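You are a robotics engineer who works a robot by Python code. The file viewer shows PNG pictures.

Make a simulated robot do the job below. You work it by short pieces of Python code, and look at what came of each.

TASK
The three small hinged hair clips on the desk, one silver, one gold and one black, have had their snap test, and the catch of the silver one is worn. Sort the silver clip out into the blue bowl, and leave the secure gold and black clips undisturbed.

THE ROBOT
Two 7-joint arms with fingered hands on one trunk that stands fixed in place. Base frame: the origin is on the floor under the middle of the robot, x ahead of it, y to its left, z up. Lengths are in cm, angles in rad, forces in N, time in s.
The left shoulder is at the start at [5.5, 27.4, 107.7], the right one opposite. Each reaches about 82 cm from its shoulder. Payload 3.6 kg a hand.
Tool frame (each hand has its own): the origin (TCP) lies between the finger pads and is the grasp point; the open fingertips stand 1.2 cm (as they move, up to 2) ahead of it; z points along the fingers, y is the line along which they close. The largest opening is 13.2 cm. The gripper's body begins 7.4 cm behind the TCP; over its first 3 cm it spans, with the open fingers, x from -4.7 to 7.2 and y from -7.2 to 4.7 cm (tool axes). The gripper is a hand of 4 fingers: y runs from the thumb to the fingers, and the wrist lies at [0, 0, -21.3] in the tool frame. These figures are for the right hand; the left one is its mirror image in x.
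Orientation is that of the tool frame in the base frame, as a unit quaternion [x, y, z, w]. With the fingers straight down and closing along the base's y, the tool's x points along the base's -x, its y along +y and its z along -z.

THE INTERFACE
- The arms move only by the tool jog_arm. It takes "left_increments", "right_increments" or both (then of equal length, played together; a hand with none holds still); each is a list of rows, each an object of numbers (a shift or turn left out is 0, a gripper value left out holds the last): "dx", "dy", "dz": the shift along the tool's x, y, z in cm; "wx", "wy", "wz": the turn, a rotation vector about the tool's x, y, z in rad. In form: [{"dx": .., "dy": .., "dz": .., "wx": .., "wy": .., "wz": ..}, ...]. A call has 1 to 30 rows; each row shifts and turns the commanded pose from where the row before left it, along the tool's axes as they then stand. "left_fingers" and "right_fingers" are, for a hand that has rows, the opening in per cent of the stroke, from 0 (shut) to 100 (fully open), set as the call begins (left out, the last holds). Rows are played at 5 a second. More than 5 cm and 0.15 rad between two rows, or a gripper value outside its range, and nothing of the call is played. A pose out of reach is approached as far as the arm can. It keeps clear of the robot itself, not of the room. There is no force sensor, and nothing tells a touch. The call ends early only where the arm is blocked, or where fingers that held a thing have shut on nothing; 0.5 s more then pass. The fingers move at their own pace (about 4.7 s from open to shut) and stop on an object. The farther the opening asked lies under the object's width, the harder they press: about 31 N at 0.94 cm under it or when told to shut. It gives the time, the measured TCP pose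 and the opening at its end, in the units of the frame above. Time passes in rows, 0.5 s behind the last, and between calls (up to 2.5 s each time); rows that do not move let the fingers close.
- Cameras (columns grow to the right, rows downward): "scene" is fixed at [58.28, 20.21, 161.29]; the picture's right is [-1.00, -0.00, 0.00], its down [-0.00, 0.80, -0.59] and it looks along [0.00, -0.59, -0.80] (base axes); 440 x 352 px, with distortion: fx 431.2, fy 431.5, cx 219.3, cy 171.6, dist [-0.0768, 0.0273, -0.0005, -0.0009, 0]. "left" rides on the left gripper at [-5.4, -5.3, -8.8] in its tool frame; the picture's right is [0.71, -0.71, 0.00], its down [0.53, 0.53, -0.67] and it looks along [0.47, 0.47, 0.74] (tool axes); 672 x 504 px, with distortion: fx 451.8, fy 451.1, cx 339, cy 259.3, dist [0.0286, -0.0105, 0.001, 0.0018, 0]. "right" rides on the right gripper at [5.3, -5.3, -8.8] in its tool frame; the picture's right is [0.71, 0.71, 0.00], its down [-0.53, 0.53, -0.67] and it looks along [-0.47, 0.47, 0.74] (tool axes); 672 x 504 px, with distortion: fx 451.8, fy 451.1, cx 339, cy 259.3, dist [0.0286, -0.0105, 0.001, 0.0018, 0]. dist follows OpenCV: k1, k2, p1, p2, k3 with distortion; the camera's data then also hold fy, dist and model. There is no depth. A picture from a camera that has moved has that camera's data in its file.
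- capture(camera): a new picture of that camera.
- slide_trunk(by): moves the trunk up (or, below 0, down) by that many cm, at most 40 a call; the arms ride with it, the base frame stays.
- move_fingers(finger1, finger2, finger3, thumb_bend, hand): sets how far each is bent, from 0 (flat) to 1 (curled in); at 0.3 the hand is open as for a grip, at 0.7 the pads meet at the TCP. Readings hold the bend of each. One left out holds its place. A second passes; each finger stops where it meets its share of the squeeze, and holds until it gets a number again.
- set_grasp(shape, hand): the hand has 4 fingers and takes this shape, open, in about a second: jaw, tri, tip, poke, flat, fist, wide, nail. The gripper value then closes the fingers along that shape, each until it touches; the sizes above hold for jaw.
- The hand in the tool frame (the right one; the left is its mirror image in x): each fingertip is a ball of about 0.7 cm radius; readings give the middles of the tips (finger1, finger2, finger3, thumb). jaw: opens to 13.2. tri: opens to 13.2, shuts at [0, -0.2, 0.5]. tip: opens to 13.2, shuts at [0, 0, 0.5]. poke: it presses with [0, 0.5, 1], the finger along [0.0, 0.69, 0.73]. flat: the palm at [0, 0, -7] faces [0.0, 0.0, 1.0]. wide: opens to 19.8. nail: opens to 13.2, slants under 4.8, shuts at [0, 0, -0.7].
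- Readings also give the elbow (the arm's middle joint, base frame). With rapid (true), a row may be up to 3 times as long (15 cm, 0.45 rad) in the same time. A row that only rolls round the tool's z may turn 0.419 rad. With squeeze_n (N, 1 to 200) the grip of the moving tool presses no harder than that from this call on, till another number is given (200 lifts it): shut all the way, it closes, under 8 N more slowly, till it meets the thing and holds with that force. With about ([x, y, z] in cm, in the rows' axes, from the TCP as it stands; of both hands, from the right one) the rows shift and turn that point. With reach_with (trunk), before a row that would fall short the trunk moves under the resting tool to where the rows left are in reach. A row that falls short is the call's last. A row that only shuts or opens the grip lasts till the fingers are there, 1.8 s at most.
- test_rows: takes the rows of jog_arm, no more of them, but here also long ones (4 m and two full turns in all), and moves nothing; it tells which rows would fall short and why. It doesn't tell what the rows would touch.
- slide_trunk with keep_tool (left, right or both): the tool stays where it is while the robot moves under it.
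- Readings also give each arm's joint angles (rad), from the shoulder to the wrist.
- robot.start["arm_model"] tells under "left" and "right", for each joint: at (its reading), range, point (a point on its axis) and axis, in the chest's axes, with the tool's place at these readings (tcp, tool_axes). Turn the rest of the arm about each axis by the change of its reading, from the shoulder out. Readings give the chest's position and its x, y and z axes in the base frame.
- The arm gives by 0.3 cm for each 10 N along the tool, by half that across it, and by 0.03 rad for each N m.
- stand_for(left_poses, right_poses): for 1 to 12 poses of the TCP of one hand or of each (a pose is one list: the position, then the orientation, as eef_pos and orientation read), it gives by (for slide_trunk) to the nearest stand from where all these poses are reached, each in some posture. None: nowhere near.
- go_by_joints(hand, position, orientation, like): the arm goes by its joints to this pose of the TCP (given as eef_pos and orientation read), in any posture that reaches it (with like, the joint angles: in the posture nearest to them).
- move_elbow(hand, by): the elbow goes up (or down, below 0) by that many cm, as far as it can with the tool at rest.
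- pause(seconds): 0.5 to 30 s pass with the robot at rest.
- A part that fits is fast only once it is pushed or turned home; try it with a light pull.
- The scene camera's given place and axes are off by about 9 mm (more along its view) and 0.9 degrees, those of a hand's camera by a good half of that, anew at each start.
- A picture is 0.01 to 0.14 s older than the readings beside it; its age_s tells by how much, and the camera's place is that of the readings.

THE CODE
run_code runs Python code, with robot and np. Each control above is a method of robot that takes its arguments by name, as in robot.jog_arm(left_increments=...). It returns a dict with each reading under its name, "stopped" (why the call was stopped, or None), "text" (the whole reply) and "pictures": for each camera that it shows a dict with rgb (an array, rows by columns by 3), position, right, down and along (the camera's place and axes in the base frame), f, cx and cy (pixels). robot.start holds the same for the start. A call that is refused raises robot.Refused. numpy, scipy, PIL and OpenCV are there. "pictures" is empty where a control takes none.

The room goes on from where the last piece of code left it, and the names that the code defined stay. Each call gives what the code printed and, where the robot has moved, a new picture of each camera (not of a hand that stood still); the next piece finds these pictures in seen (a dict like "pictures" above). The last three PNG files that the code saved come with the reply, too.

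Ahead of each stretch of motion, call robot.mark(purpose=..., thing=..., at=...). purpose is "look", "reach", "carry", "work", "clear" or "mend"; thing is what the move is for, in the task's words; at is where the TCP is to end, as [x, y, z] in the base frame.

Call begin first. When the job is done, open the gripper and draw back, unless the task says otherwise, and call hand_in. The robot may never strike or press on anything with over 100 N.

Request:
begin()

```text
The code runs in /workdir/runs/start0.
time: 0.0
left_eef_pos: [34.8, -6.97, 96.48]
left_orientation: [0.0, 1.0, 0.0, 0.0]
left_opening: 13.17
left_shape: jaw
left_bend: [0.3, 0.3, 0.3, 0.3]
left_fingertips: [[-7.3, -0.03, 0.52], [0.0, 7.28, 0.58], [7.32, 0.02, 0.51], [-0.04, -7.31, 0.47]]
left_joint angles: [2.121, 0.368, -1.447, 1.592, -1.1, 1.403, 0.038]
left_elbow: [33.17, 21.66, 121.31]
right_eef_pos: [33.09, -42.65, 101.01]
right_orientation: [0.0, 1.0, 0.0, -0.002]
right_opening: 13.19
right_shape: jaw
right_bend: [0.3, 0.3, 0.3, 0.3]
right_fingertips: [[7.18, 0.03, 0.43], [-0.02, 7.28, 0.49], [-7.18, 0.0, 0.54], [0.0, -7.33, 0.56]]
right_joint angles: [0.73, 1.758, -0.166, 2.059, -1.152, 1.868, 2.265]
right_elbow: [10.12, -57.9, 113.23]
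trunk travel left (down, up): [-32.7, 34.9]
chest position: [1.62, -0.06, 105.08]
chest axes: [[0.997, 0.0002, -0.0776], [-0.0002, 1.0, 0.0001], [0.0776, -0.0001, 0.997]]
at 0 s; pictures: scene, right, left
```

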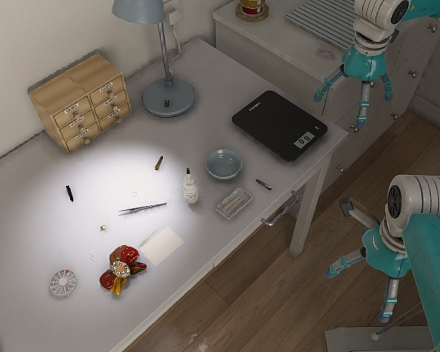

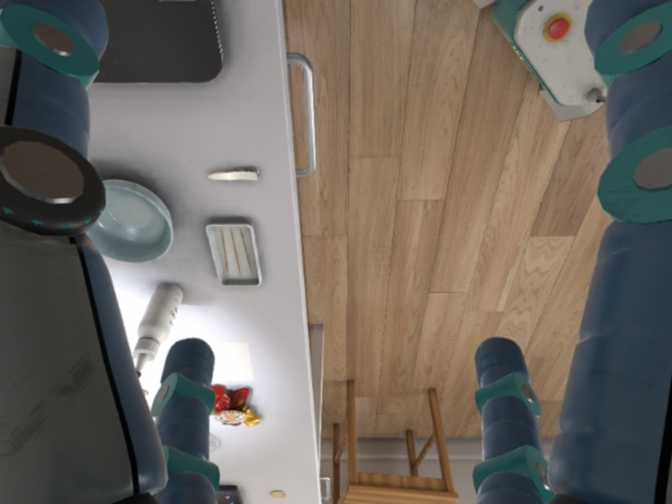

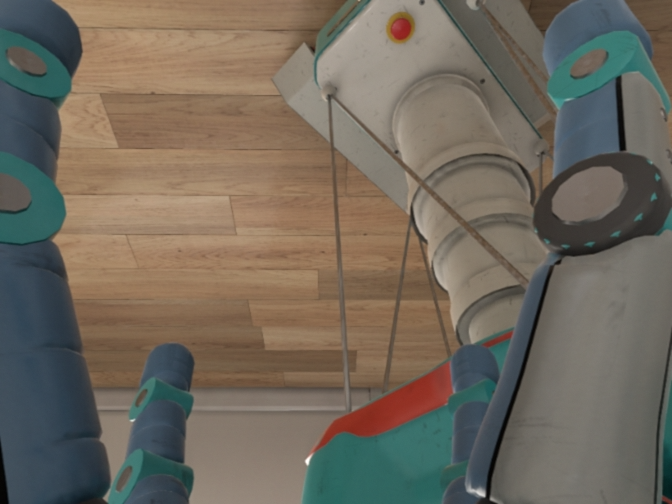

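```python
from PIL import Image
import cv2
S=robot.start
print(S.keys())
P=S['pictures']
for k,v in P.items():
    print(k,{a:(b if a!='rgb' else b.shape) for a,b in v.items()})
im=Image.fromarray(P['scene']['rgb']); im.resize((1760,1408),Image.LANCZOS).save('s.png')
im=Image.fromarray(P['right']['rgb']).crop((70,120,330,320)); im.resize((1300,1000),Image.LANCZOS).save('r.png')
print(S['arm_model'])
```

```text
dict_keys(['stopped', 'text', 'time', 'left_eef_pos', 'left_orientation', 'left_opening', 'left_shape', 'left_bend', 'left_fingertips', 'left_joint angles', 'left_elbow', 'right_eef_pos', 'right_orientation', 'right_opening', 'right_shape', 'right_bend', 'right_fingertips', 'right_joint angles', 'right_elbow', 'trunk travel left (down, up)', 'chest position', 'chest axes', 'pictures', 'arm_model'])
scene {'position': array([ 58.28,  20.21, 161.29]), 'right': array([-1.e+00, -6.e-04,  0.e+00]), 'down': array([-5.000e-04,  8.046e-01, -5.938e-01]), 'along': array([ 3.000e-04, -5.938e-01, -8.046e-01]), 'f': 431.2, 'cx': 219.3, 'cy': 171.6, 'fy': 431.5, 'dist': array([-0.0768,  0.0273, -0.0005, -0.0009,  0.    ]), 'model': 'radial', 'age_s': 0.024, 'rgb': (352, 440, 3)}
right {'position': array([ 27.76, -47.87, 109.97]), 'right': array([-7.076e-01,  7.066e-01,  3.000e-04]), 'down': array([0.5264, 0.527 , 0.6672]), 'along': array([ 0.4713,  0.4724, -0.7448]), 'f': 451.8, 'cx': 339.0, 'cy': 259.3, 'fy': 451.1, 'dist': array([ 0.0286, -0.0105,  0.001 ,  0.0018,  0.    ]), 'model': 'radial', 'age_s': 0.048, 'rgb': (504, 672, 3)}
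left {'position': array([ 40.11, -12.41, 105.09]), 'right': array([-0.7061, -0.7081,  0.0009]), 'down': array([-0.5261,  0.5252,  0.6688]), 'along': array([-0.4741,  0.4718, -0.7434]), 'f': 451.8, 'cx': 339.0, 'cy': 259.3, 'fy': 451.1, 'dist': array([ 0.0286, -0.0105,  0.001 ,  0.0018,  0.    ]), 'model': 'radial', 'age_s': 0.028, 'rgb': (504, 672, 3)}
{'left': {'at': [2.12058, 0.36774, -1.44635, 1.59174, -1.09956, 1.40377, 0.03927], 'range': [[-1.15192, 2.96706], [-0.40143, 2.56563], [-2.56563, 2.56563], [0.03491, 2.51327], [-2.86234, 2.86234], [-2.00713, 2.00713], [-3.00197, 3.00197]], 'point': [[1.91, 21.46, 0.14], [3.62, 27.36, 3.07], [11.58, 26.53, 7.92], [30.13, 21.7, 18.79], [32.37, 12.3, 18.74], [31.88, -7.0, 15.44], [32.31, -7.0, 9.96]], 'axis': [[0.0002, -0.9554, -0.2955], [-0.5231, -0.2519, 0.8142], [-0.8503, 0.0893, -0.5187], [0.5263, 0.1303, -0.8403], [0.0252, 0.9854, 0.1686], [0.9962, -0.0388, 0.0776], [-0.0776, 0.0, 0.997]], 'slides': [False, False, False, False, False, False, False], 'tcp': [33.53, -7.0, -5.79], 'tool_axes': [[-0.997, -0.0004, -0.0776], [-0.0004, 1.0, -0.0001], [0.0776, 0.0, -0.997]]}, 'right': {'at': [0.73007, 1.75667, -0.16528, 2.05914, -1.15262, 1.8675, 2.26561], 'range': [[-1.15192, 2.96706], [-0.40143, 2.56563], [-2.56563, 2.56563], [0.03491, 2.51327], [-2.86234, 2.86234], [-2.00713, 2.00713], [-3.00197, 3.00197]], 'point': [[1.91, -21.45, 0.15], [3.25, -28.1, 0.64], [3.96, -37.22, 2.63], [8.07, -57.98, 8.75], [15.96, -54.6, 13.2], [29.85, -42.6, 20.02], [30.28, -42.61, 14.54]], 'axis': [[-0.0002, -0.9553, 0.2956], [-0.7447, -0.1971, -0.6377], [0.0757, -0.9742, 0.2127], [-0.5316, 0.141, 0.8352], [0.7095, 0.6127, 0.3481], [-0.6386, 0.7679, -0.0499], [0.0775, -0.0004, -0.997]], 'slides': [False, False, False, False, False, False, False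], 'tcp': [31.5, -42.61, -1.21], 'tool_axes': [[-0.997, -0.0005, -0.0775], [-0.0005, 1.0, -0.0005], [0.0775, -0.0004, -0.997]]}}
at 0 s; pictures: s.png, r.png
```

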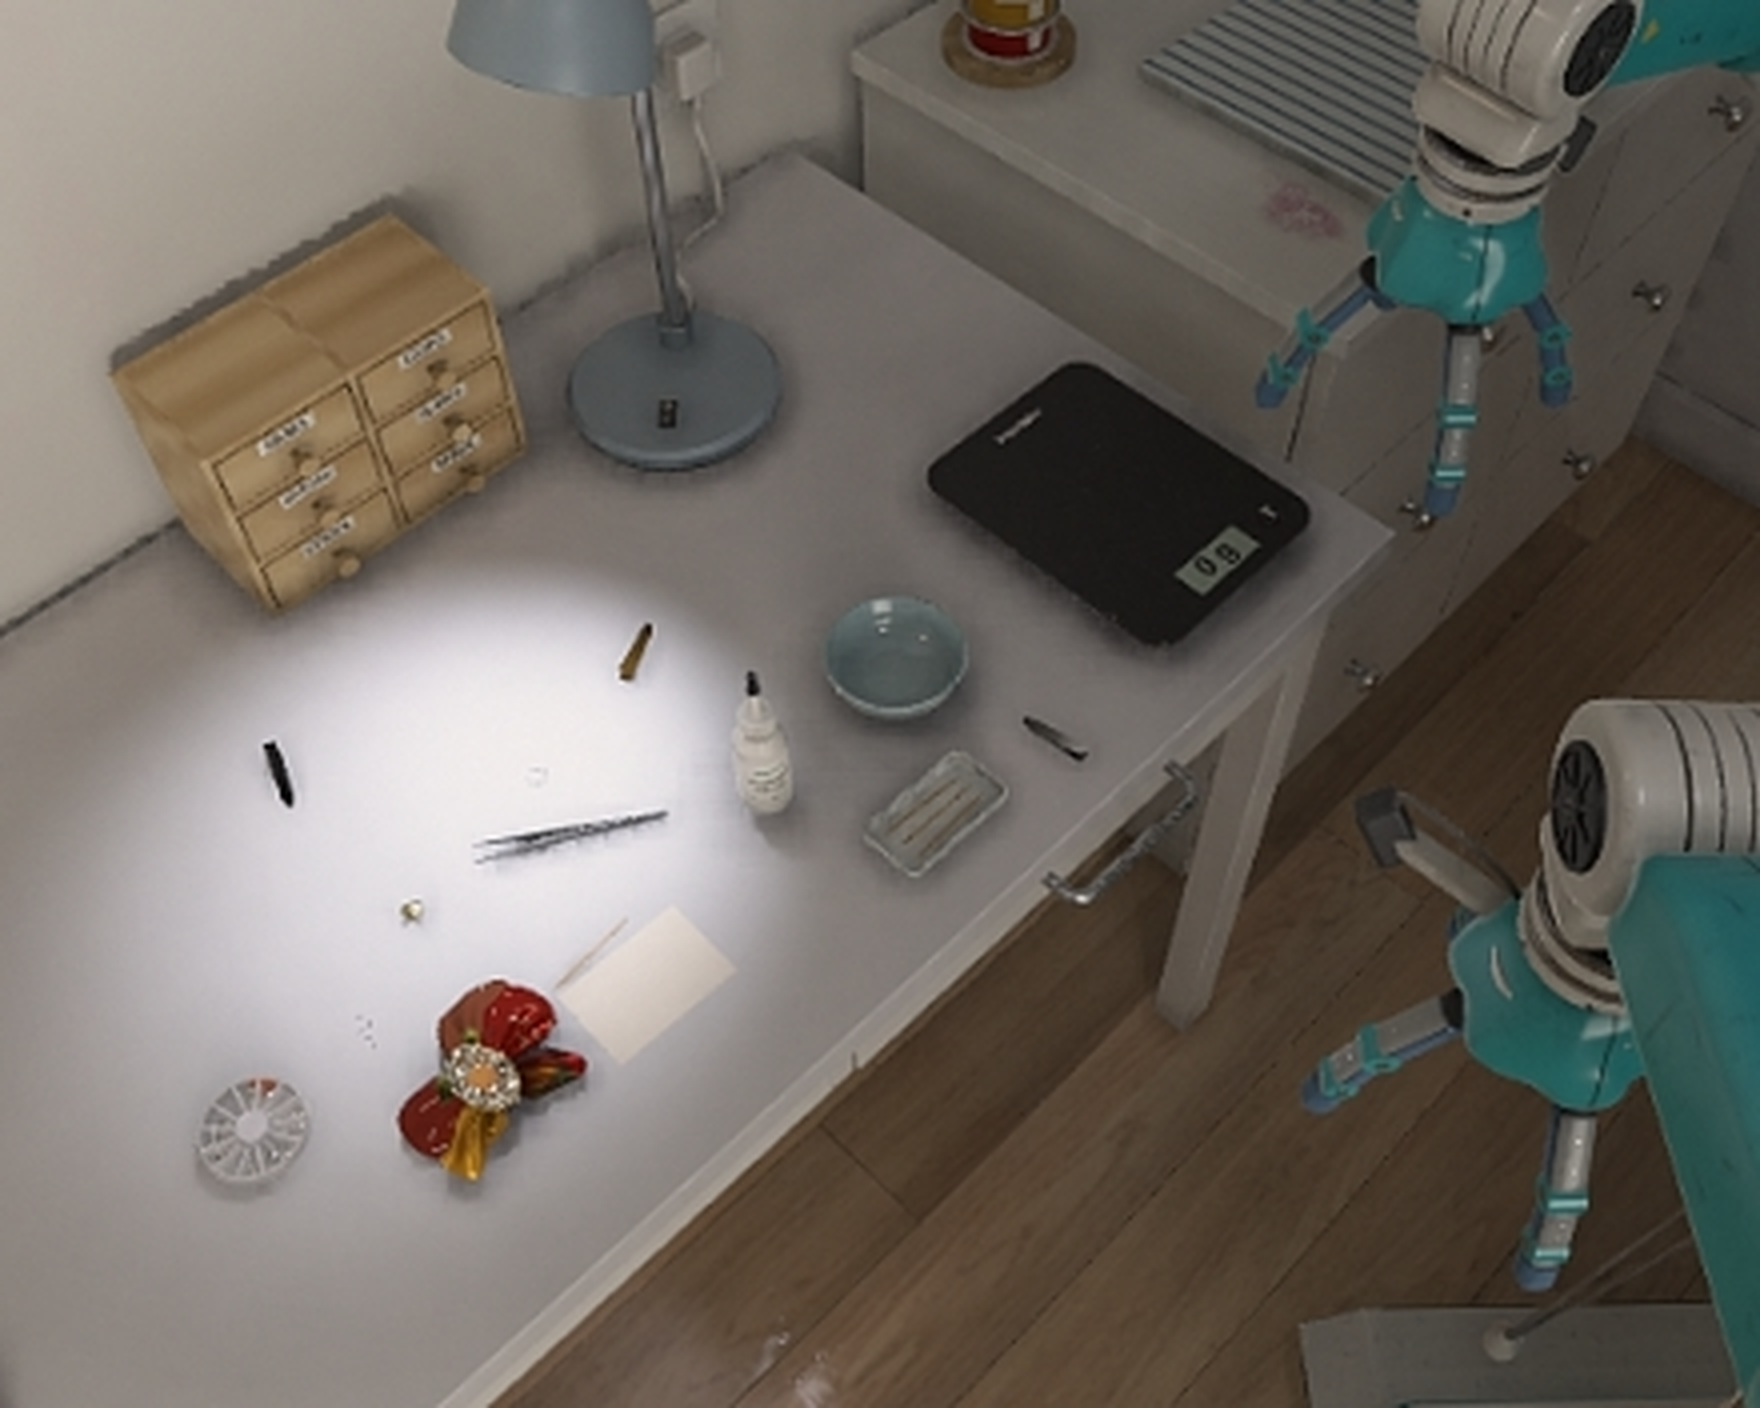

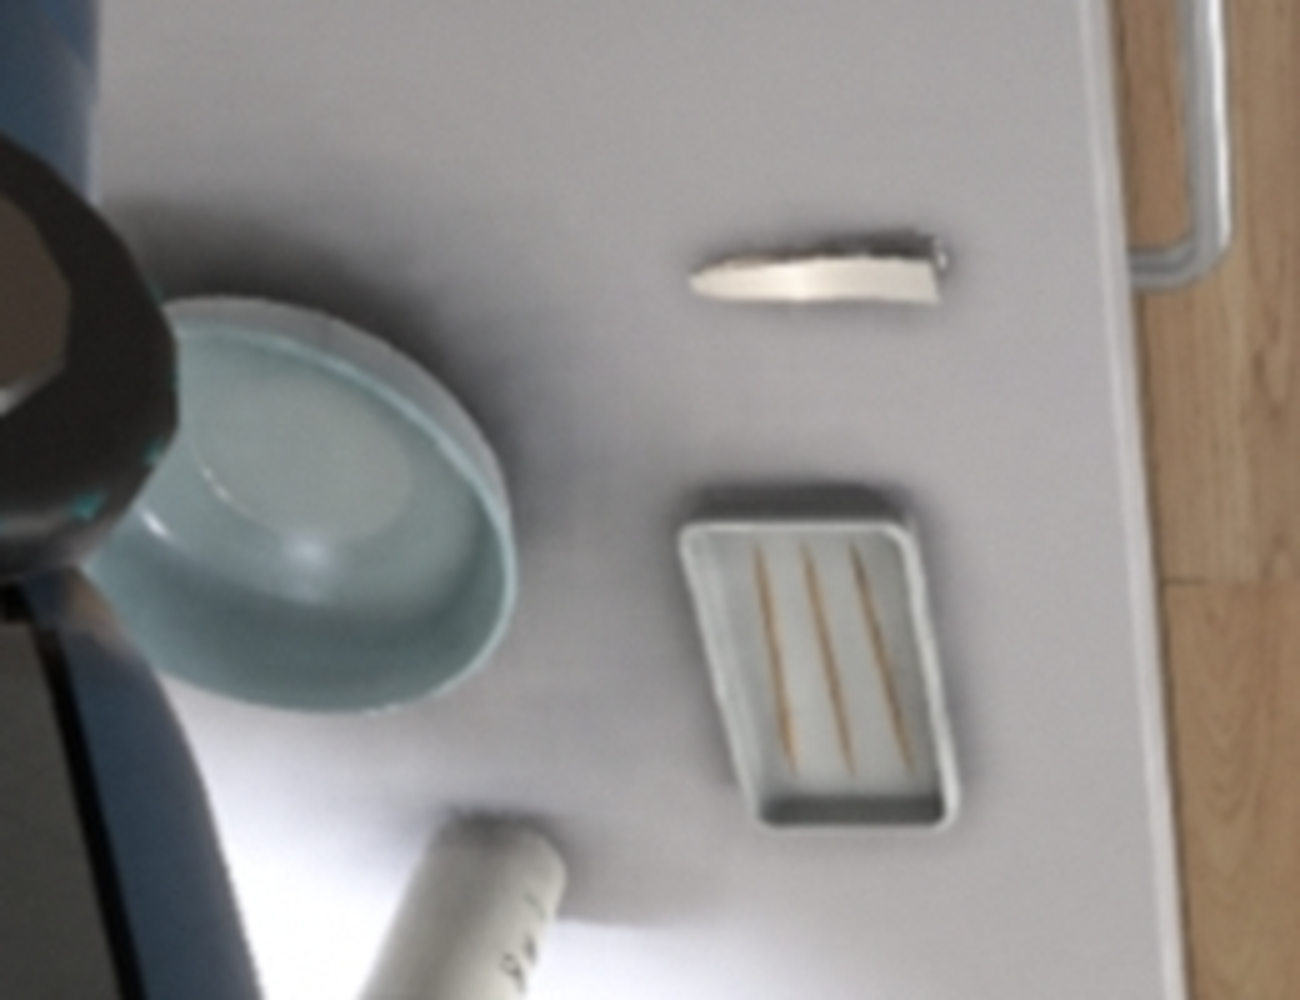

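```python
from scipy.spatial.transform import Rotation as R
def ray(c,u,v):
    K=np.array([[c['f'],0,c['cx']],[0,c['fy'],c['cy']],[0,0,1]])
    p=cv2.undistortPoints(np.array([[[u,v]]],float),K,np.array(c['dist']))[0,0]
    d=p[0]*c['right']+p[1]*c['down']+c['along']
    return np.array(c['position']),d/np.linalg.norm(d)
def tri(rs):
    A=np.zeros((3,3));b=np.zeros(3)
    for o,d in rs:
        M=np.eye(3)-np.outer(d,d);A+=M;b+=M@o
    p=np.linalg.solve(A,b)
    return p,[np.linalg.norm(np.cross(p-o,d)) for o,d in rs]
def onz(c,u,v,z):
    o,d=ray(c,u,v);return o+d*(z-o[2])/d[2]
def proj(c,p):
    q=np.array(p,float)-c['position'];q=np.array([q@c['right'],q@c['down'],q@c['along']])
    K=np.array([[c['f'],0,c['cx']],[0,c['fy'],c['cy']],[0,0,1]])
    return cv2.projectPoints(q[None],np.zeros(3),np.zeros(3),K,np.array(c['dist']))[0][0,0]
np.set_printoptions(precision=2,suppress=True)
s=lambda u,v:((u+.5)/4-.5,(v+.5)/4-.5)
r=lambda u,v:((u+.5)/5-.5+70,(v+.5)/5-.5+120)
sc,rc=P['scene'],P['right']
prs={'tip':(s(1025,719),r(692,283)),'end':(s(1085,752),r(938,280)),
'bowlbottom':(s(897,680),r(305,455)),
'trayA':(s(957,748),r(682,525)),'trayB':(s(1012,795),r(908,522)),'trayC':(s(914,880),r(955,828)),'trayD':(s(862,830),r(755,828)),
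'handle':(s(1172,765),r(1130,268))}
for k,(a,b) in prs.items():
    print(k,*tri([ray(sc,*a),ray(rc,*b)]))
Image.fromarray(sc['rgb']).crop((195,135,295,230)).resize((1200,1140),Image.BICUBIC).save('s.png')
Image.fromarray(rc['rgb']).resize((1344,1008),Image.BICUBIC).save('r.png')
```

```text
tip [ 49.84 -40.87  76.05] [np.float64(0.5997500261925349), np.float64(0.5997500261925552)]
end [ 46.48 -38.07  76.56] [np.float64(0.622344927282233), np.float64(0.6223449272822337)]
bowlbottom [ 57.57 -43.75  76.32] [np.float64(0.6496820616227212), np.float64(0.6496820616227218)]
trayA [ 53.99 -38.25  76.66] [np.float64(0.5008535908172697), np.float64(0.5008535908172526)]
trayB [ 50.99 -35.18  76.42] [np.float64(0.6804606685087781), np.float64(0.6804606685087643)]
trayC [ 56.79 -29.5   76.34] [np.float64(0.669247062439464), np.float64(0.6692470624394732)]
trayD [ 59.64 -32.62  76.57] [np.float64(0.5453735871959212), np.float64(0.5453735871959167)]
handle [ 42.35 -36.26  78.54] [np.float64(1.345088544670662), np.float64(1.3450885446706766)]
at 0 s; pictures: s.png, r.png
```

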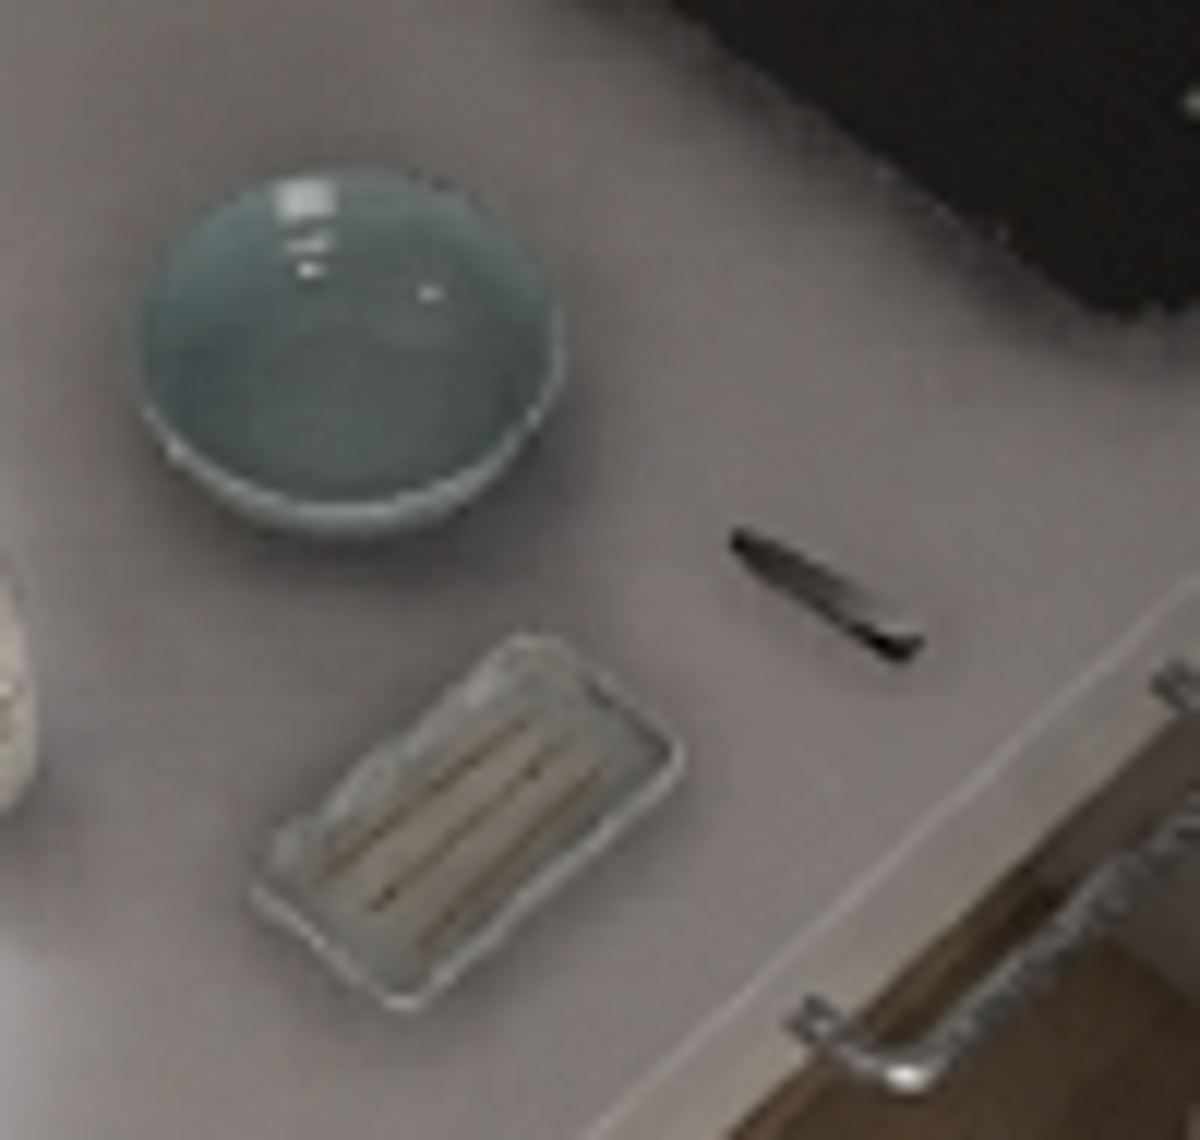

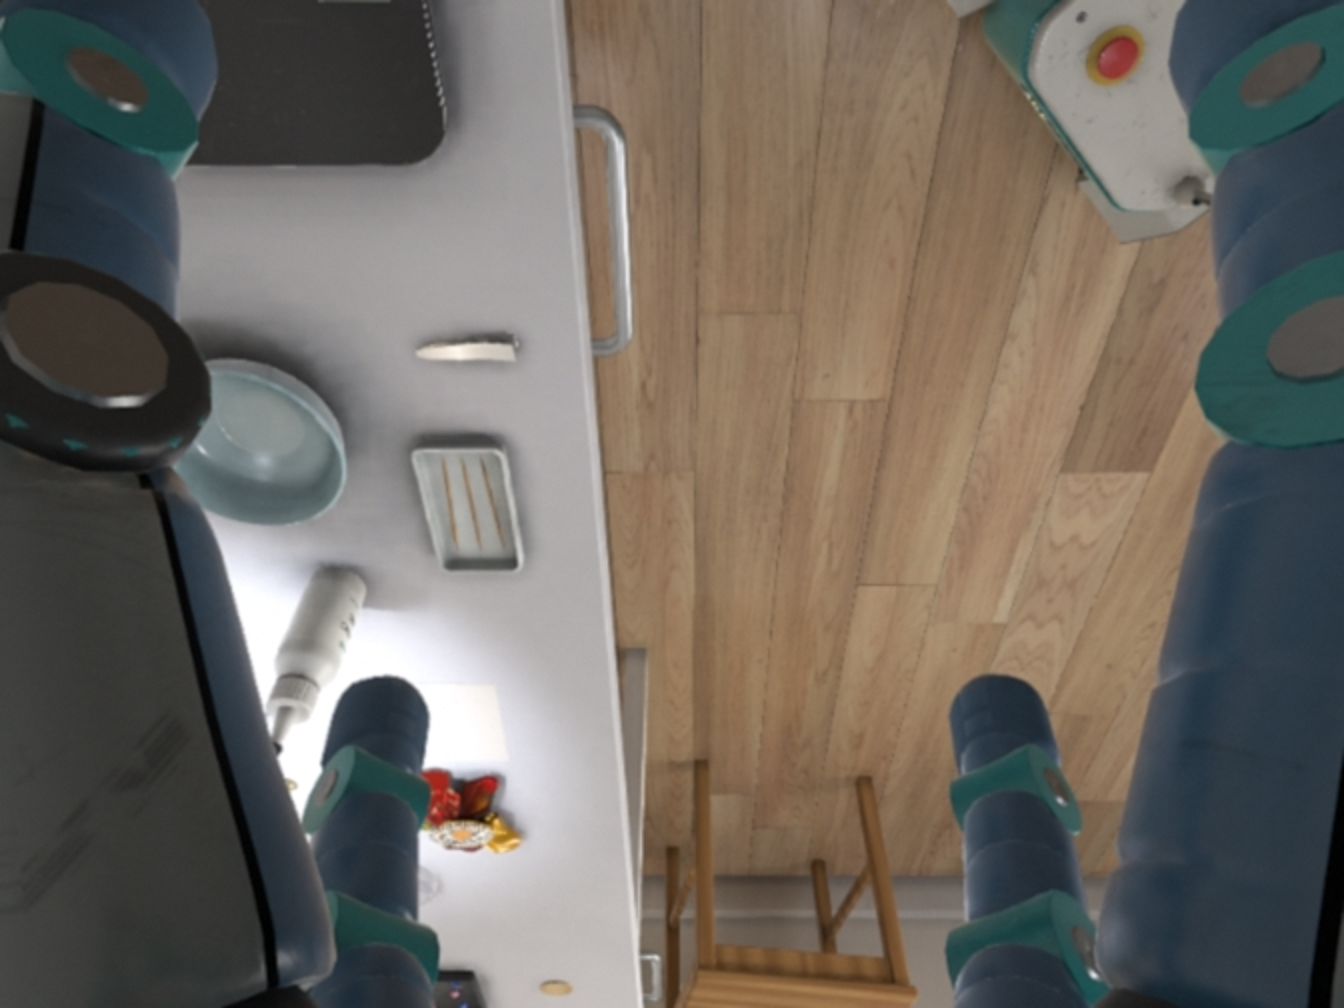

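```python
robot.mark(purpose="reach",thing="silver hair clip",at=[48.1,-39.5,76.5])
o=robot.set_grasp(shape="nail",hand="right")
print(o['text'])
def Rdown(yaw): return R.from_euler('z',yaw)*R.from_quat([0,1,0,0])
def rows_path(p0,R0,poses):
    rows=[];p=np.array(p0,float);Rc=R0
    for q,Rq in poses:
        d=Rc.inv().apply(np.array(q)-p);w=(Rc.inv()*Rq).as_rotvec()
        rows.append(dict(dx=float(d[0]),dy=float(d[1]),dz=float(d[2]),wx=float(w[0]),wy=float(w[1]),wz=float(w[2])))
        p=np.array(q,float);Rc=Rq
    return rows
def line(p0,R0,p1,R1,n,ease=True):
    out=[];p0=np.array(p0,float);p1=np.array(p1,float);w=(R0.inv()*R1).as_rotvec()
    for i in range(1,n+1):
        t=i/n
        if ease: t=0.5*t+0.5*(3*t*t-2*t**3)
        out.append((p0+(p1-p0)*t,R0*R.from_rotvec(w*t)))
    return out
p0=np.array(o['right_eef_pos']);R0=R.from_quat(o['right_orientation'])
R1=Rdown(np.radians(-43))
rows=rows_path(p0,R0,line(p0,R0,[47.5,-39.8,87],R1,10)+[([48,-39.5,76],R1),([48,-39.5,84],R1),([57.5,-44,84],R1),([57.5,-44,78],R1)])
print(robot.test_rows(right_increments=rows)['text'])
```

```text
time: 0.9
left_eef_pos: [34.77, -6.98, 96.45]
left_orientation: [0.0, 1.0, 0.0, -0.001]
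left_opening: 13.17
left_shape: jaw
left_bend: [0.3, 0.3, 0.3, 0.3]
left_fingertips: [[-7.3, -0.03, 0.52], [0.0, 7.28, 0.58], [7.32, 0.02, 0.51], [-0.04, -7.31, 0.47]]
left_joint angles: [2.121, 0.367, -1.447, 1.592, -1.1, 1.403, 0.04]
left_elbow: [33.17, 21.66, 121.31]
right_eef_pos: [33.07, -42.66, 100.98]
right_orientation: [0.0, 1.0, 0.0, -0.002]
right_opening: 13.19
right_shape: nail
right_bend: [0.07, 0.3, 0.07, 0.3]
right_fingertips: [[9.47, 0.0, -0.75], [-0.02, 7.28, 0.49], [-9.54, 0.02, -0.82], [0.0, -7.33, 0.56]]
right_joint angles: [0.728, 1.759, -0.164, 2.059, -1.152, 1.866, 2.265]
right_elbow: [10.36, -58.19, 113.09]
trunk travel left (down, up): [-32.7, 34.9]
chest position: [1.63, -0.06, 105.08]
chest axes: [[0.997, 0.0002, -0.0776], [-0.0002, 1.0, 0.0001], [0.0776, -0.0001, 0.997]]
every row is in reach
right fingertips at the last pose, as now bent (base frame): [[50.6, -37.5, 79.1], [62.5, -38.7, 77.9], [64.5, -50.4, 79.2], [52.6, -49.3, 77.8]]
at 1 s; pictures: scene
```

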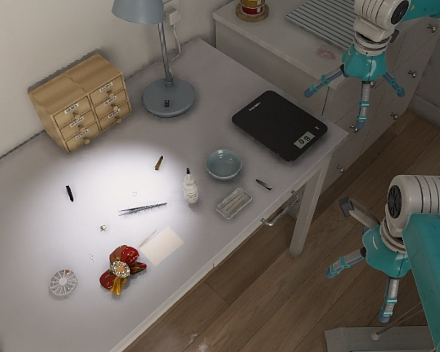

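```python
from scipy.optimize import least_squares
o=robot.capture(camera='right');rc2=o['pictures']['right'];print(o['text'][:1500])
Image.fromarray(rc2['rgb']).resize((1344,1008),Image.BICUBIC).save('r.png')
s12=lambda u,v:((u+.5)/12-.5+195,(v+.5)/12-.5+135)
r2=lambda u,v:((u+.5)/2-.5,(v+.5)/2-.5)
rimS=[s12(*p) for p in [(135,345),(200,220),(350,168),(500,225),(565,345),(500,460),(350,520),(190,460)]]
rimR=[r(*p) for p in [(200,322),(300,342),(400,400),(480,485),(515,570),(480,665),(350,712),(200,682),(120,620)]]
for z in [77,78,79,80]:
  for nm,c,pts in [('S',sc,rimS),('R',rc,rimR)]:
    X=np.array([onz(c,*p,z)[:2] for p in pts])
    f=least_squares(lambda a:np.linalg.norm(X-a[:2],axis=1)-a[2],[57,-44,4]);print(z,nm,f.x,np.abs(f.fun).max())
for z in [74,75,76]:
  print('edge',z,[onz(rc,*r2(*p),z) for p in [(563,0),(592,350),(640,1000)]])
  print('clip',onz(rc,*r(692,283),z+.5),onz(rc,*r(938,280),z+1))
print('handle1',tri([ray(sc,*s(1192,795)),ray(rc,*r2(615,125))]))
print('handle2',tri([ray(sc,*s(1080,900)),ray(rc,*r2(620,342))]))
print('bottle top',tri([ray(sc,*s(752,675)),ray(rc,*r2(268,765))]))
print('paper',tri([ray(sc,*s(736,968)),ray(rc,*r2(497,685))]),tri([ray(sc,*s(621,1066)),ray(rc,*r2(508,760))]))
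print('scale',tri([ray(sc,*s(1160,643)),ray(rc,*r2(437,155))]))
```

```text
taken
77 S [ 57.27 -44.69   4.44] 0.12398881390513328
77 R [ 59.64 -43.81   4.35] 0.2578555206432718
78 S [ 57.28 -43.92   4.39] 0.12251783762902502
78 R [ 58.67 -43.93   4.22] 0.2500345557092003
79 S [ 57.29 -43.15   4.34] 0.12104685961072104
79 R [ 57.71 -44.05   4.09] 0.24221331157360515
80 S [ 57.3  -42.38   4.28] 0.11957586635227191
80 R [ 56.74 -44.18   3.96] 0.2343927081077286
edge 74 [array([ 36.08, -45.28,  74.  ]), array([ 45.97, -35.22,  74.  ]), array([99.27, 18.22, 74.  ])]
clip [ 51.45 -40.89  74.5 ] [ 47.96 -37.94  75.  ]
edge 75 [array([ 35.85, -45.36,  75.  ]), array([ 45.47, -35.57,  75.  ]), array([97.28, 16.38, 75.  ])]
clip [ 50.78 -41.09  75.5 ] [ 47.38 -38.22  76.  ]
edge 76 [array([ 35.62, -45.43,  76.  ]), array([ 44.96, -35.92,  76.  ]), array([95.29, 14.55, 76.  ])]
clip [ 50.11 -41.28  76.5 ] [ 46.81 -38.5   77.  ]
handle1 (array([ 38.8 , -39.89,  68.86]), [np.float64(0.6228079749702727), np.float64(0.6228079749702665)])
handle2 (array([ 46.55, -32.36,  68.84]), [np.float64(0.7129070998808604), np.float64(0.7129070998808638)])
bottle top (array([ 65.29, -35.75,  87.04]), [np.float64(0.2866437110797553), np.float64(0.28664371107975334)])
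paper (array([ 66.49, -24.13,  75.6 ]), [np.float64(0.41520467325747773), np.float64(0.4152046732574917)]) (array([ 72.5 , -18.47,  75.39]), [np.float64(0.5524328939929951), np.float64(0.5524328939929937)])
scale (array([ 41.44, -45.26,  77.88]), [np.float64(0.5846381395978851), np.float64(0.584638139597883)])
at 1 s; pictures: r.png
```

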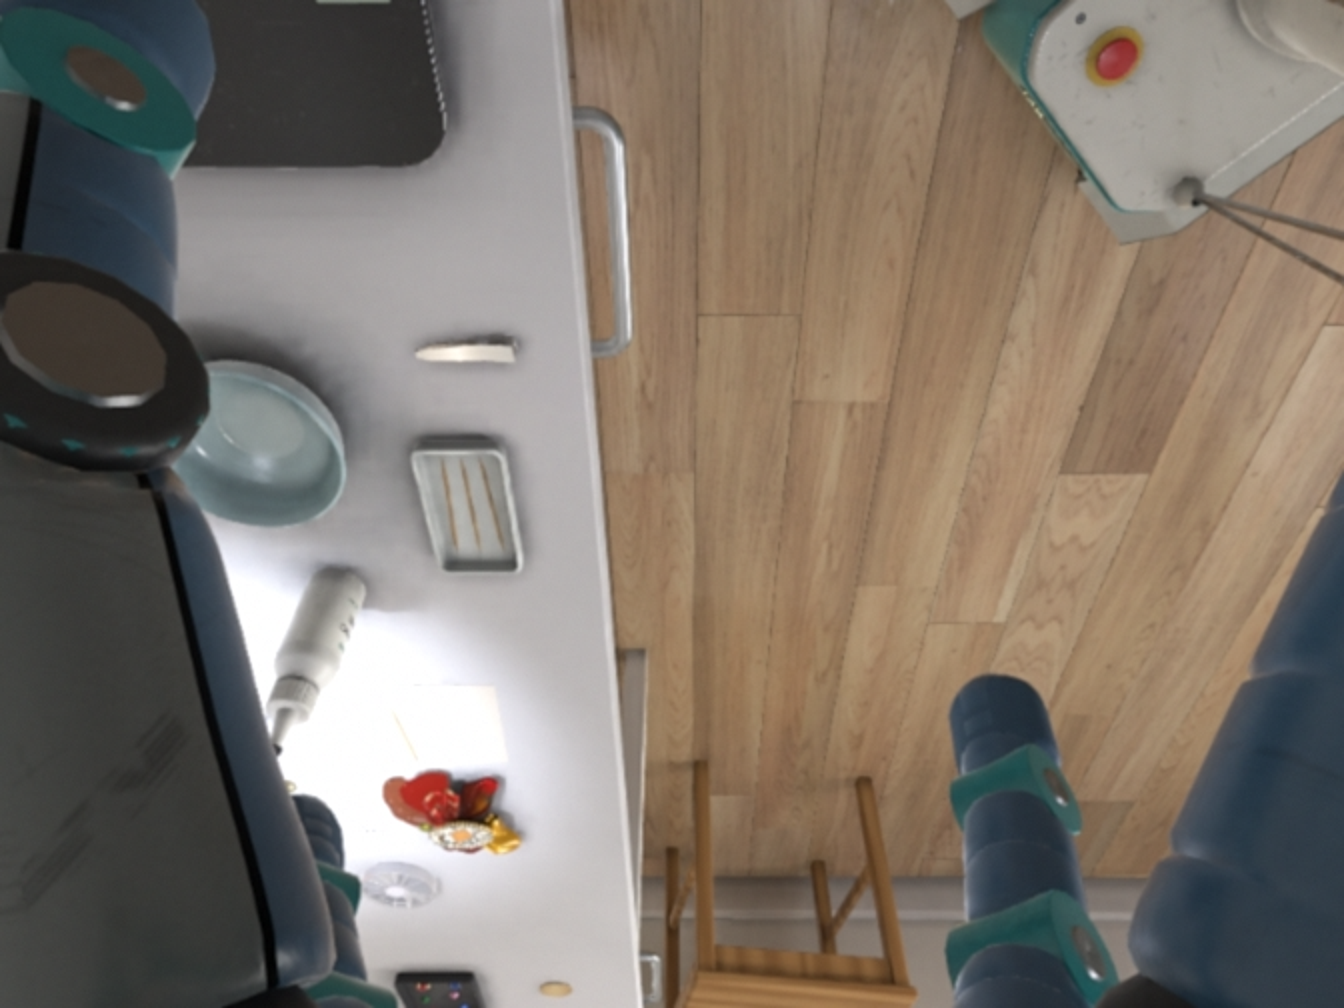

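```python
R1=Rdown(np.radians(-40))
p1=np.array([47.0,-39.0,86.5])
robot.mark(purpose="reach",thing="silver hair clip",at=p1.tolist())
rows=rows_path(p0,R0,line(p0,R0,p1,R1,18))
o=robot.jog_arm(right_increments=rows,right_fingers=18)
def show(o):
    print({k:v for k,v in o.items() if k.startswith('right') or k in('stopped','time','chest position')})
show(o)
```

```text
{'stopped': None, 'time': 5.6, 'right_eef_pos': [46.99, -38.93, 86.9], 'right_orientation': [0.342, 0.94, 0.001, -0.001], 'right_opening': 2.27, 'right_shape': 'nail', 'right_bend': [0.06, 0.69, 0.06, 0.56], 'right_fingertips': [[9.58, 0.07, -0.93], [0.05, 1.76, -0.65], [-9.6, -0.05, -0.79], [0.1, -1.83, -0.55]], 'right_joint angles': [1.007, 1.276, -0.719, 1.751, -1.62, 1.735, 2.93], 'right_elbow': [22.65, -54.13, 103.96], "right joints allow a turn about the tool's z of": [0.0, -5.934], 'chest position': [1.64, -0.06, 105.1]}
at 6 s; pictures: scene, right
```

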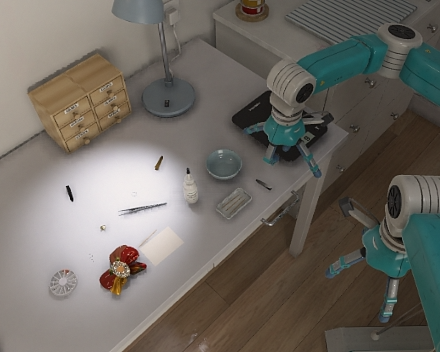

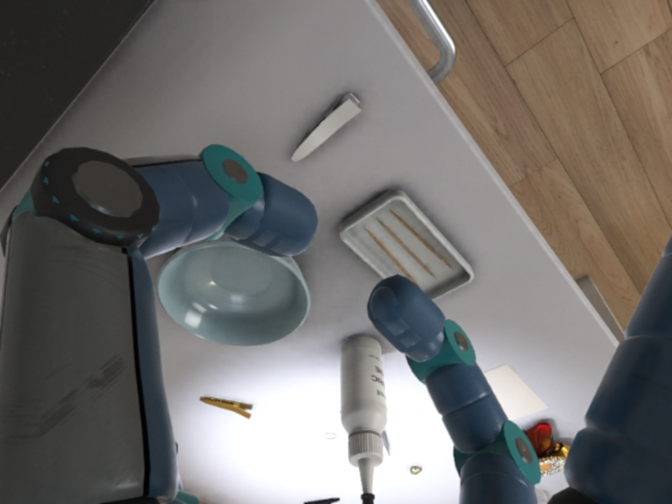

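```python
c1=robot.capture(camera='right')['pictures']['right']
print({k:v for k,v in c1.items() if k!='rgb'})
print({k:v for k,v in seen['right'].items() if k!='rgb'})
Image.fromarray(c1['rgb']).crop((270,75,390,180)).resize((1200,1050),Image.BICUBIC).save('a.png')
Image.fromarray(c1['rgb']).crop((140,130,500,400)).resize((1440,1080),Image.BICUBIC).save('b.png')
Image.fromarray(rc['rgb']).crop((185,155,285,295)).resize((1000,1400),Image.BICUBIC).save('c.png')
```

```text
{'position': array([ 39.55, -39.44,  95.6 ]), 'right': array([-0.09,  1.  ,  0.  ]), 'down': array([0.74, 0.06, 0.67]), 'along': array([ 0.67,  0.06, -0.74]), 'f': 451.8, 'cx': 339.0, 'cy': 259.3, 'fy': 451.1, 'dist': array([ 0.03, -0.01,  0.  ,  0.  ,  0.  ]), 'model': 'radial', 'age_s': 0.033}
{'position': array([ 39.55, -39.44,  95.6 ]), 'right': array([-0.09,  1.  ,  0.  ]), 'down': array([0.74, 0.06, 0.67]), 'along': array([ 0.67,  0.06, -0.74]), 'f': 451.8, 'cx': 339.0, 'cy': 259.3, 'fy': 451.1, 'dist': array([ 0.03, -0.01,  0.  ,  0.  ,  0.  ]), 'model': 'radial', 'age_s': 0.033}
at 6 s; pictures: a.png, b.png, c.png
```

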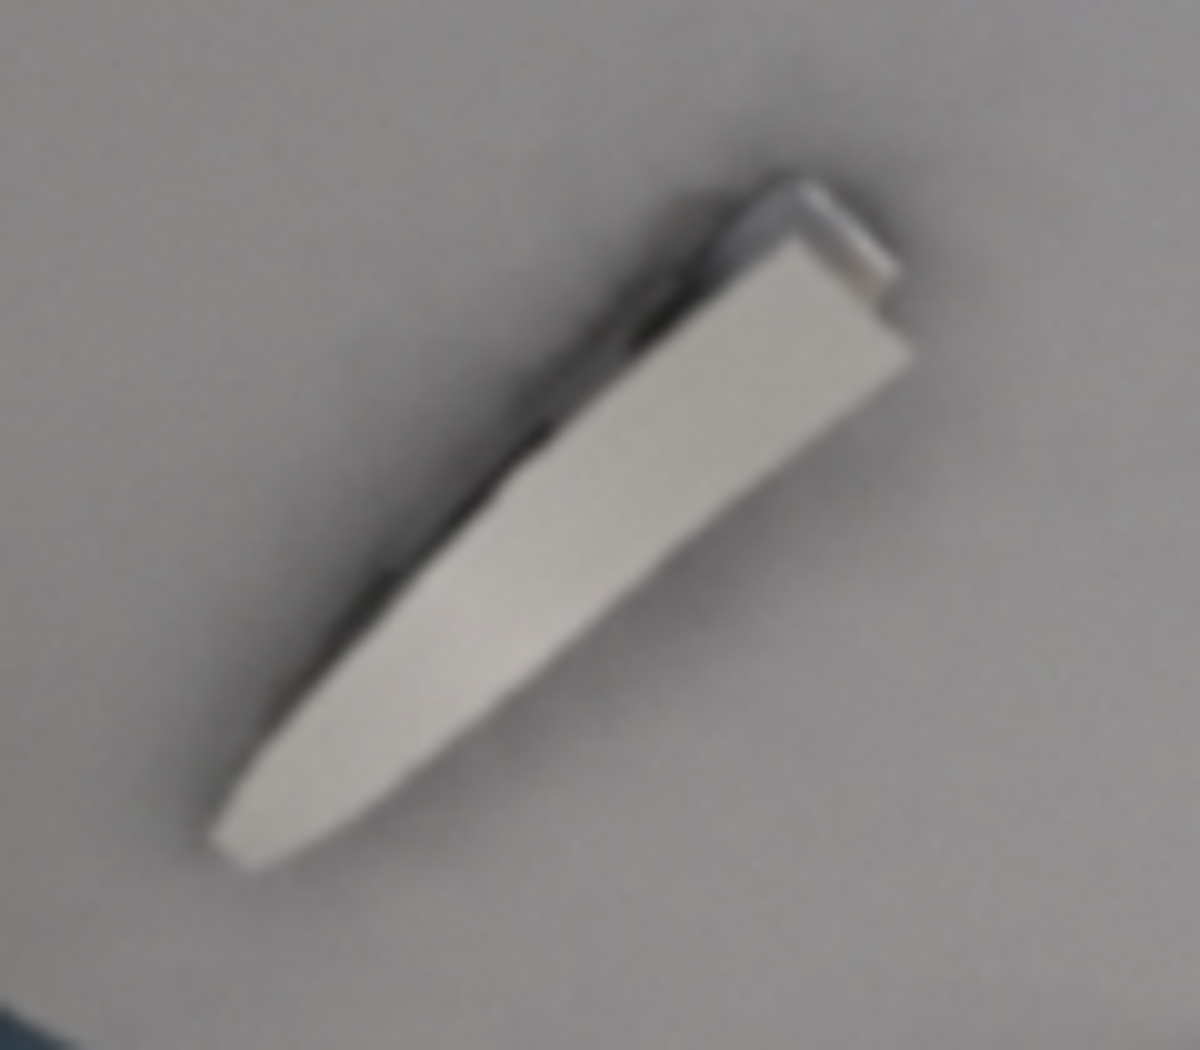

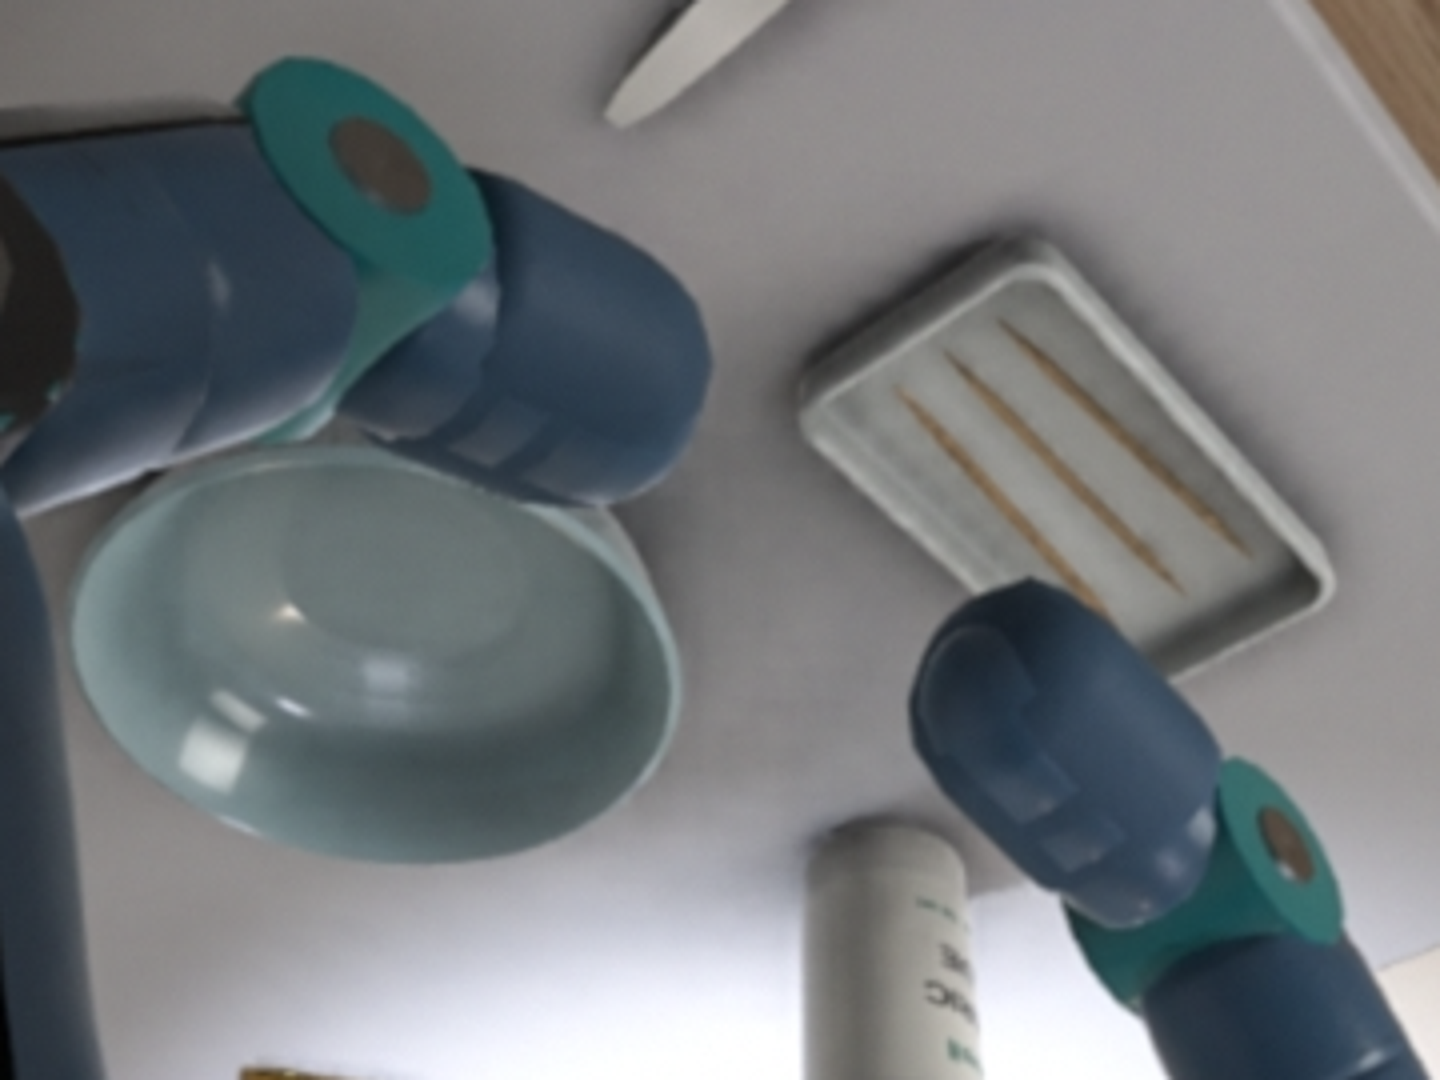

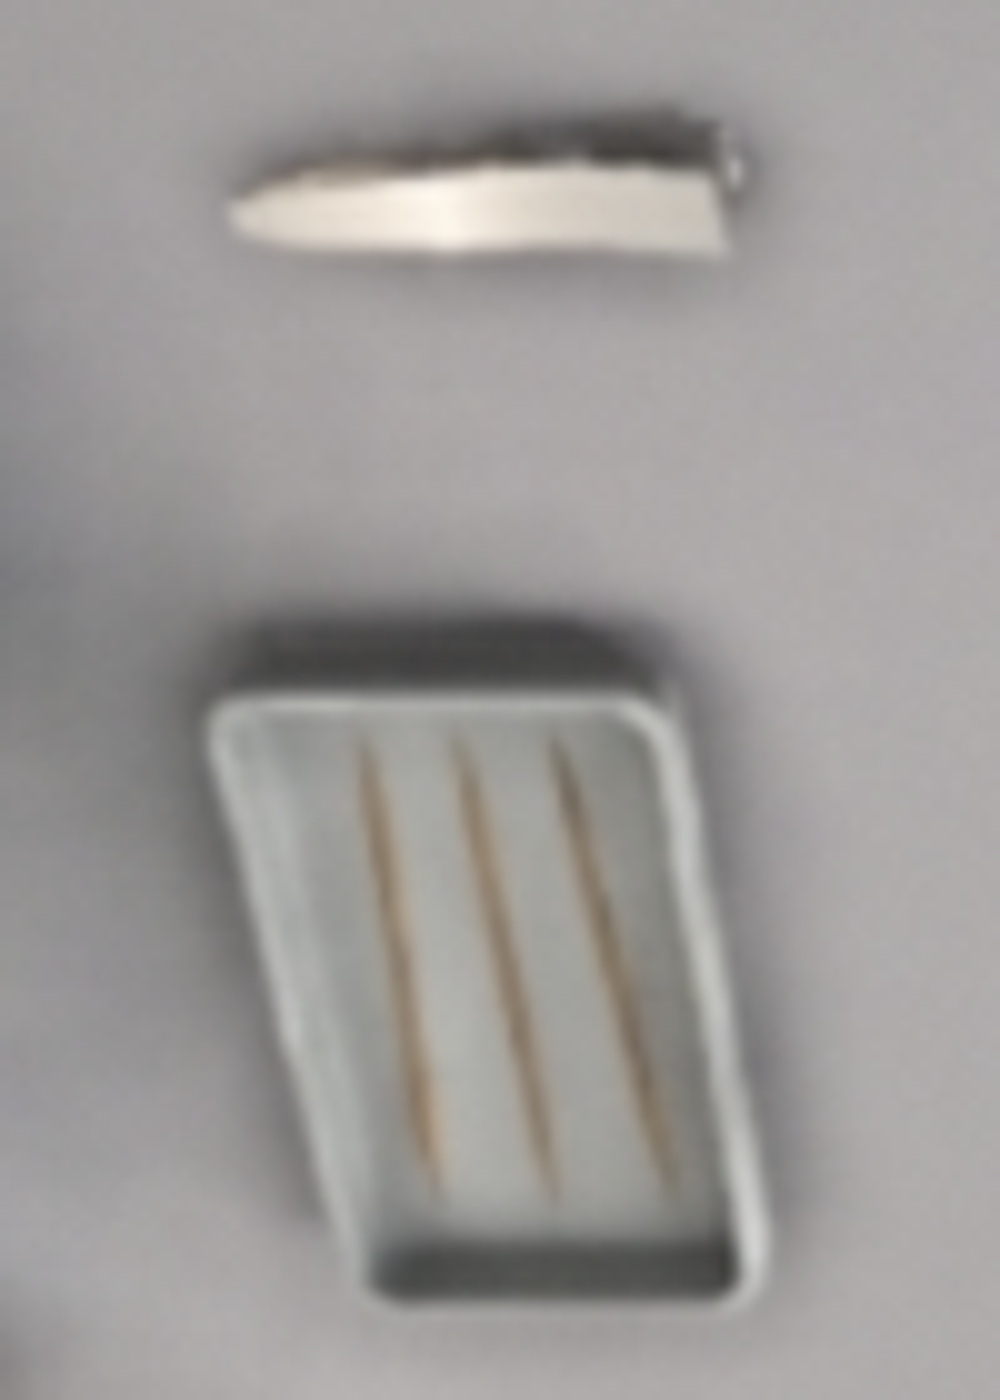

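```python
A=lambda u,v:((u+.5)/10-.5+270,(v+.5)/10-.5+75)
B=lambda u,v:((u+.5)/4-.5+140,(v+.5)/4-.5+130)
C=lambda u,v:((u+.5)/10-.5+185,(v+.5)/10-.5+155)
o1=o
Rt=R.from_quat(o['right_orientation']);pt=np.array(o['right_eef_pos'])
tips1=[pt+Rt.apply(t) for t in o['right_fingertips']]
print([proj(c1,tips1[i]) for i in (3,1)],B(582,370),B(1027,698))
cams={'s':sc,'0':rc,'1':c1}
obs={'tip':{'0':C(228,213),'1':A(228,857),'s':s12(730,535)},
'endA':{'0':C(718,175),'1':A(795,236)},
'endB':{'0':C(732,255),'1':A(915,355)},
'low':{'0':C(735,160),'1':A(850,228)},
'p1a':{'0':C(365,738),'1':B(895,385),'s':s12(530,718)},
'p2a':{'0':C(457,738),'1':B(945,350),'s':s12(565,742)},
'p3a':{'0':C(552,735),'1':B(1000,318),'s':s12(597,770)},
'p2b':{'0':C(555,1203),'1':B(1185,595),'s':s12(370,912)},
'p3b':{'0':C(677,1200),'1':B(1253,558),'s':s12(415,945)},
'bottle':{'0':r2(275,750),'1':(368,497),'s':s(753,690)},
'paperA':{'0':r2(497,685),'1':(507,364),'s':s(736,968)},
'paperB':{'0':r2(508,760),'1':(548,407),'s':s(621,1066)},
}
fixed=[('1',tips1[3],B(582,370)),('1',tips1[1],B(1027,698))]
def adj(c,e):
    M=np.array([c['right'],c['down'],c['along']]).T
    M2=M@R.from_rotvec(e[3:6]).as_matrix()
    d=dict(c);d['position']=c['position']+M@e[:3];d['right'],d['down'],d['along']=M2.T
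    return d
def bundle():
    names=list(obs);hk=[k for k in cams if k!='s']
    X0=np.array([tri([ray(cams[k],*uv) for k,uv in obs[n].items()])[0] for n in names])
    ne=12+6*len(hk)
    def cs(x):
        d={'s':adj(cams['s'],x[:6])}
        for i,k in enumerate(hk): d[k]=adj(cams[k],x[6:12]+x[12+6*i:18+6*i])
        return d
    def f(x):
        cc=cs(x);X=x[ne:].reshape(-1,3);res=[]
        for n,p in zip(names,X):
            for k,uv in obs[n].items(): res+=list((proj(cc[k],p)-uv)/(2 if n=='bottle' else 0.7))
        for k,p,uv in fixed: res+=list((proj(cc[k],p)-uv)/3)
        res+=list(x[:3]/.6)+list(x[3:6]/.01)+list(x[6:9]/.3)+list(x[9:12]/.006)
        for i in range(len(hk)): res+=list(x[12+6*i:15+6*i]/.04)+list(x[15+6*i:18+6*i]/.0015)
        return res
    q=least_squares(f,np.r_[np.zeros(ne),X0.ravel()])
    cov=np.linalg.inv(q.jac.T@q.jac);sd=np.sqrt(np.diag(cov))[ne:].reshape(-1,3)
    print('cost',q.cost,'scene',q.x[:3],np.degrees(q.x[3:6]),'hand',q.x[6:9],np.degrees(q.x[9:12]))
    X=q.x[ne:].reshape(-1,3)
    for n,p,a,b in zip(names,X,X0,sd): print(n,p,'raw',a,'sd',b)
    return cs(q.x),dict(zip(names,X))
cc,X=bundle()
rim1=[B(*p) for p in [(75,620),(130,520),(230,460),(580,535),(655,610),(678,690),(620,800),(430,862),(250,830),(120,730)]]
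for z in [78,78.5,79,79.5]:
  for nm,c,pts in [('S',cc['s'],rimS),('R',cc['0'],rimR),('1',cc['1'],rim1)]:
    Y=np.array([onz(c,*p,z)[:2] for p in pts])
    f=least_squares(lambda a:np.linalg.norm(Y-a[:2],axis=1)-a[2],[57,-44,4]);print(z,nm,f.x,round(np.abs(f.fun).max(),2))
```

```text
[array([277.39, 218.15]), array([382.04, 299.78])] (285.125, 222.125) (396.375, 304.125)
cost 7.8690490024065 scene [-0.62  0.11 -0.05] [-0.28 -0.99  0.23] hand [-0.24 -0.08  0.13] [ 0.1  -0.11  0.05]
tip [ 51.94 -41.11  73.9 ] raw [ 50.11 -40.79  76.32] sd [0.2  0.08 0.34]
endA [ 48.02 -38.46  74.69] raw [ 48.07 -38.13  74.53] sd [0.19 0.08 0.38]
endB [ 48.55 -37.84  74.68] raw [ 48.63 -37.5   74.51] sd [0.2  0.08 0.41]
low [ 48.42 -38.13  73.55] raw [ 48.49 -37.79  73.37] sd [0.19 0.08 0.4 ]
p1a [ 56.06 -36.75  73.87] raw [ 54.19 -36.69  75.92] sd [0.25 0.09 0.34]
p2a [ 55.35 -36.11  73.9 ] raw [ 53.53 -36.09  75.96] sd [0.24 0.1  0.35]
p3a [ 54.72 -35.4   73.86] raw [ 52.93 -35.45  75.92] sd [0.24 0.1  0.35]
p2b [ 59.33 -31.73  74.61] raw [ 57.41 -31.96  76.37] sd [0.26 0.13 0.32]
p3b [ 58.37 -30.88  74.66] raw [ 56.53 -31.16  76.4 ] sd [0.25 0.13 0.32]
bottle [ 67.61 -35.55  84.88] raw [ 65.36 -35.6   86.  ] sd [0.43 0.17 0.28]
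paperA [ 68.59 -23.8   74.17] raw [ 66.58 -24.25  75.62] sd [0.29 0.17 0.31]
paperB [ 74.69 -18.05  74.08] raw [ 72.61 -18.61  75.36] sd [0.32 0.21 0.33]
78 S [ 59.7  -43.13   4.36] 0.11
78 R [ 58.67 -44.22   4.19] 0.24
78 1 [ 58.71 -43.89   4.15] 0.09
78.5 S [ 59.7  -42.75   4.34] 0.11
78.5 R [ 58.19 -44.28   4.13] 0.24
78.5 1 [ 58.17 -43.77   4.03] 0.09
79 S [ 59.69 -42.37   4.31] 0.11
79 R [ 57.71 -44.34   4.06] 0.24
79 1 [ 57.62 -43.65   3.91] 0.09
79.5 S [ 59.69 -41.99   4.28] 0.11
79.5 R [ 57.23 -44.4    4.  ] 0.23
79.5 1 [ 57.07 -43.53   3.79] 0.09
at 6 s; pictures: none, as the robot has not moved
```

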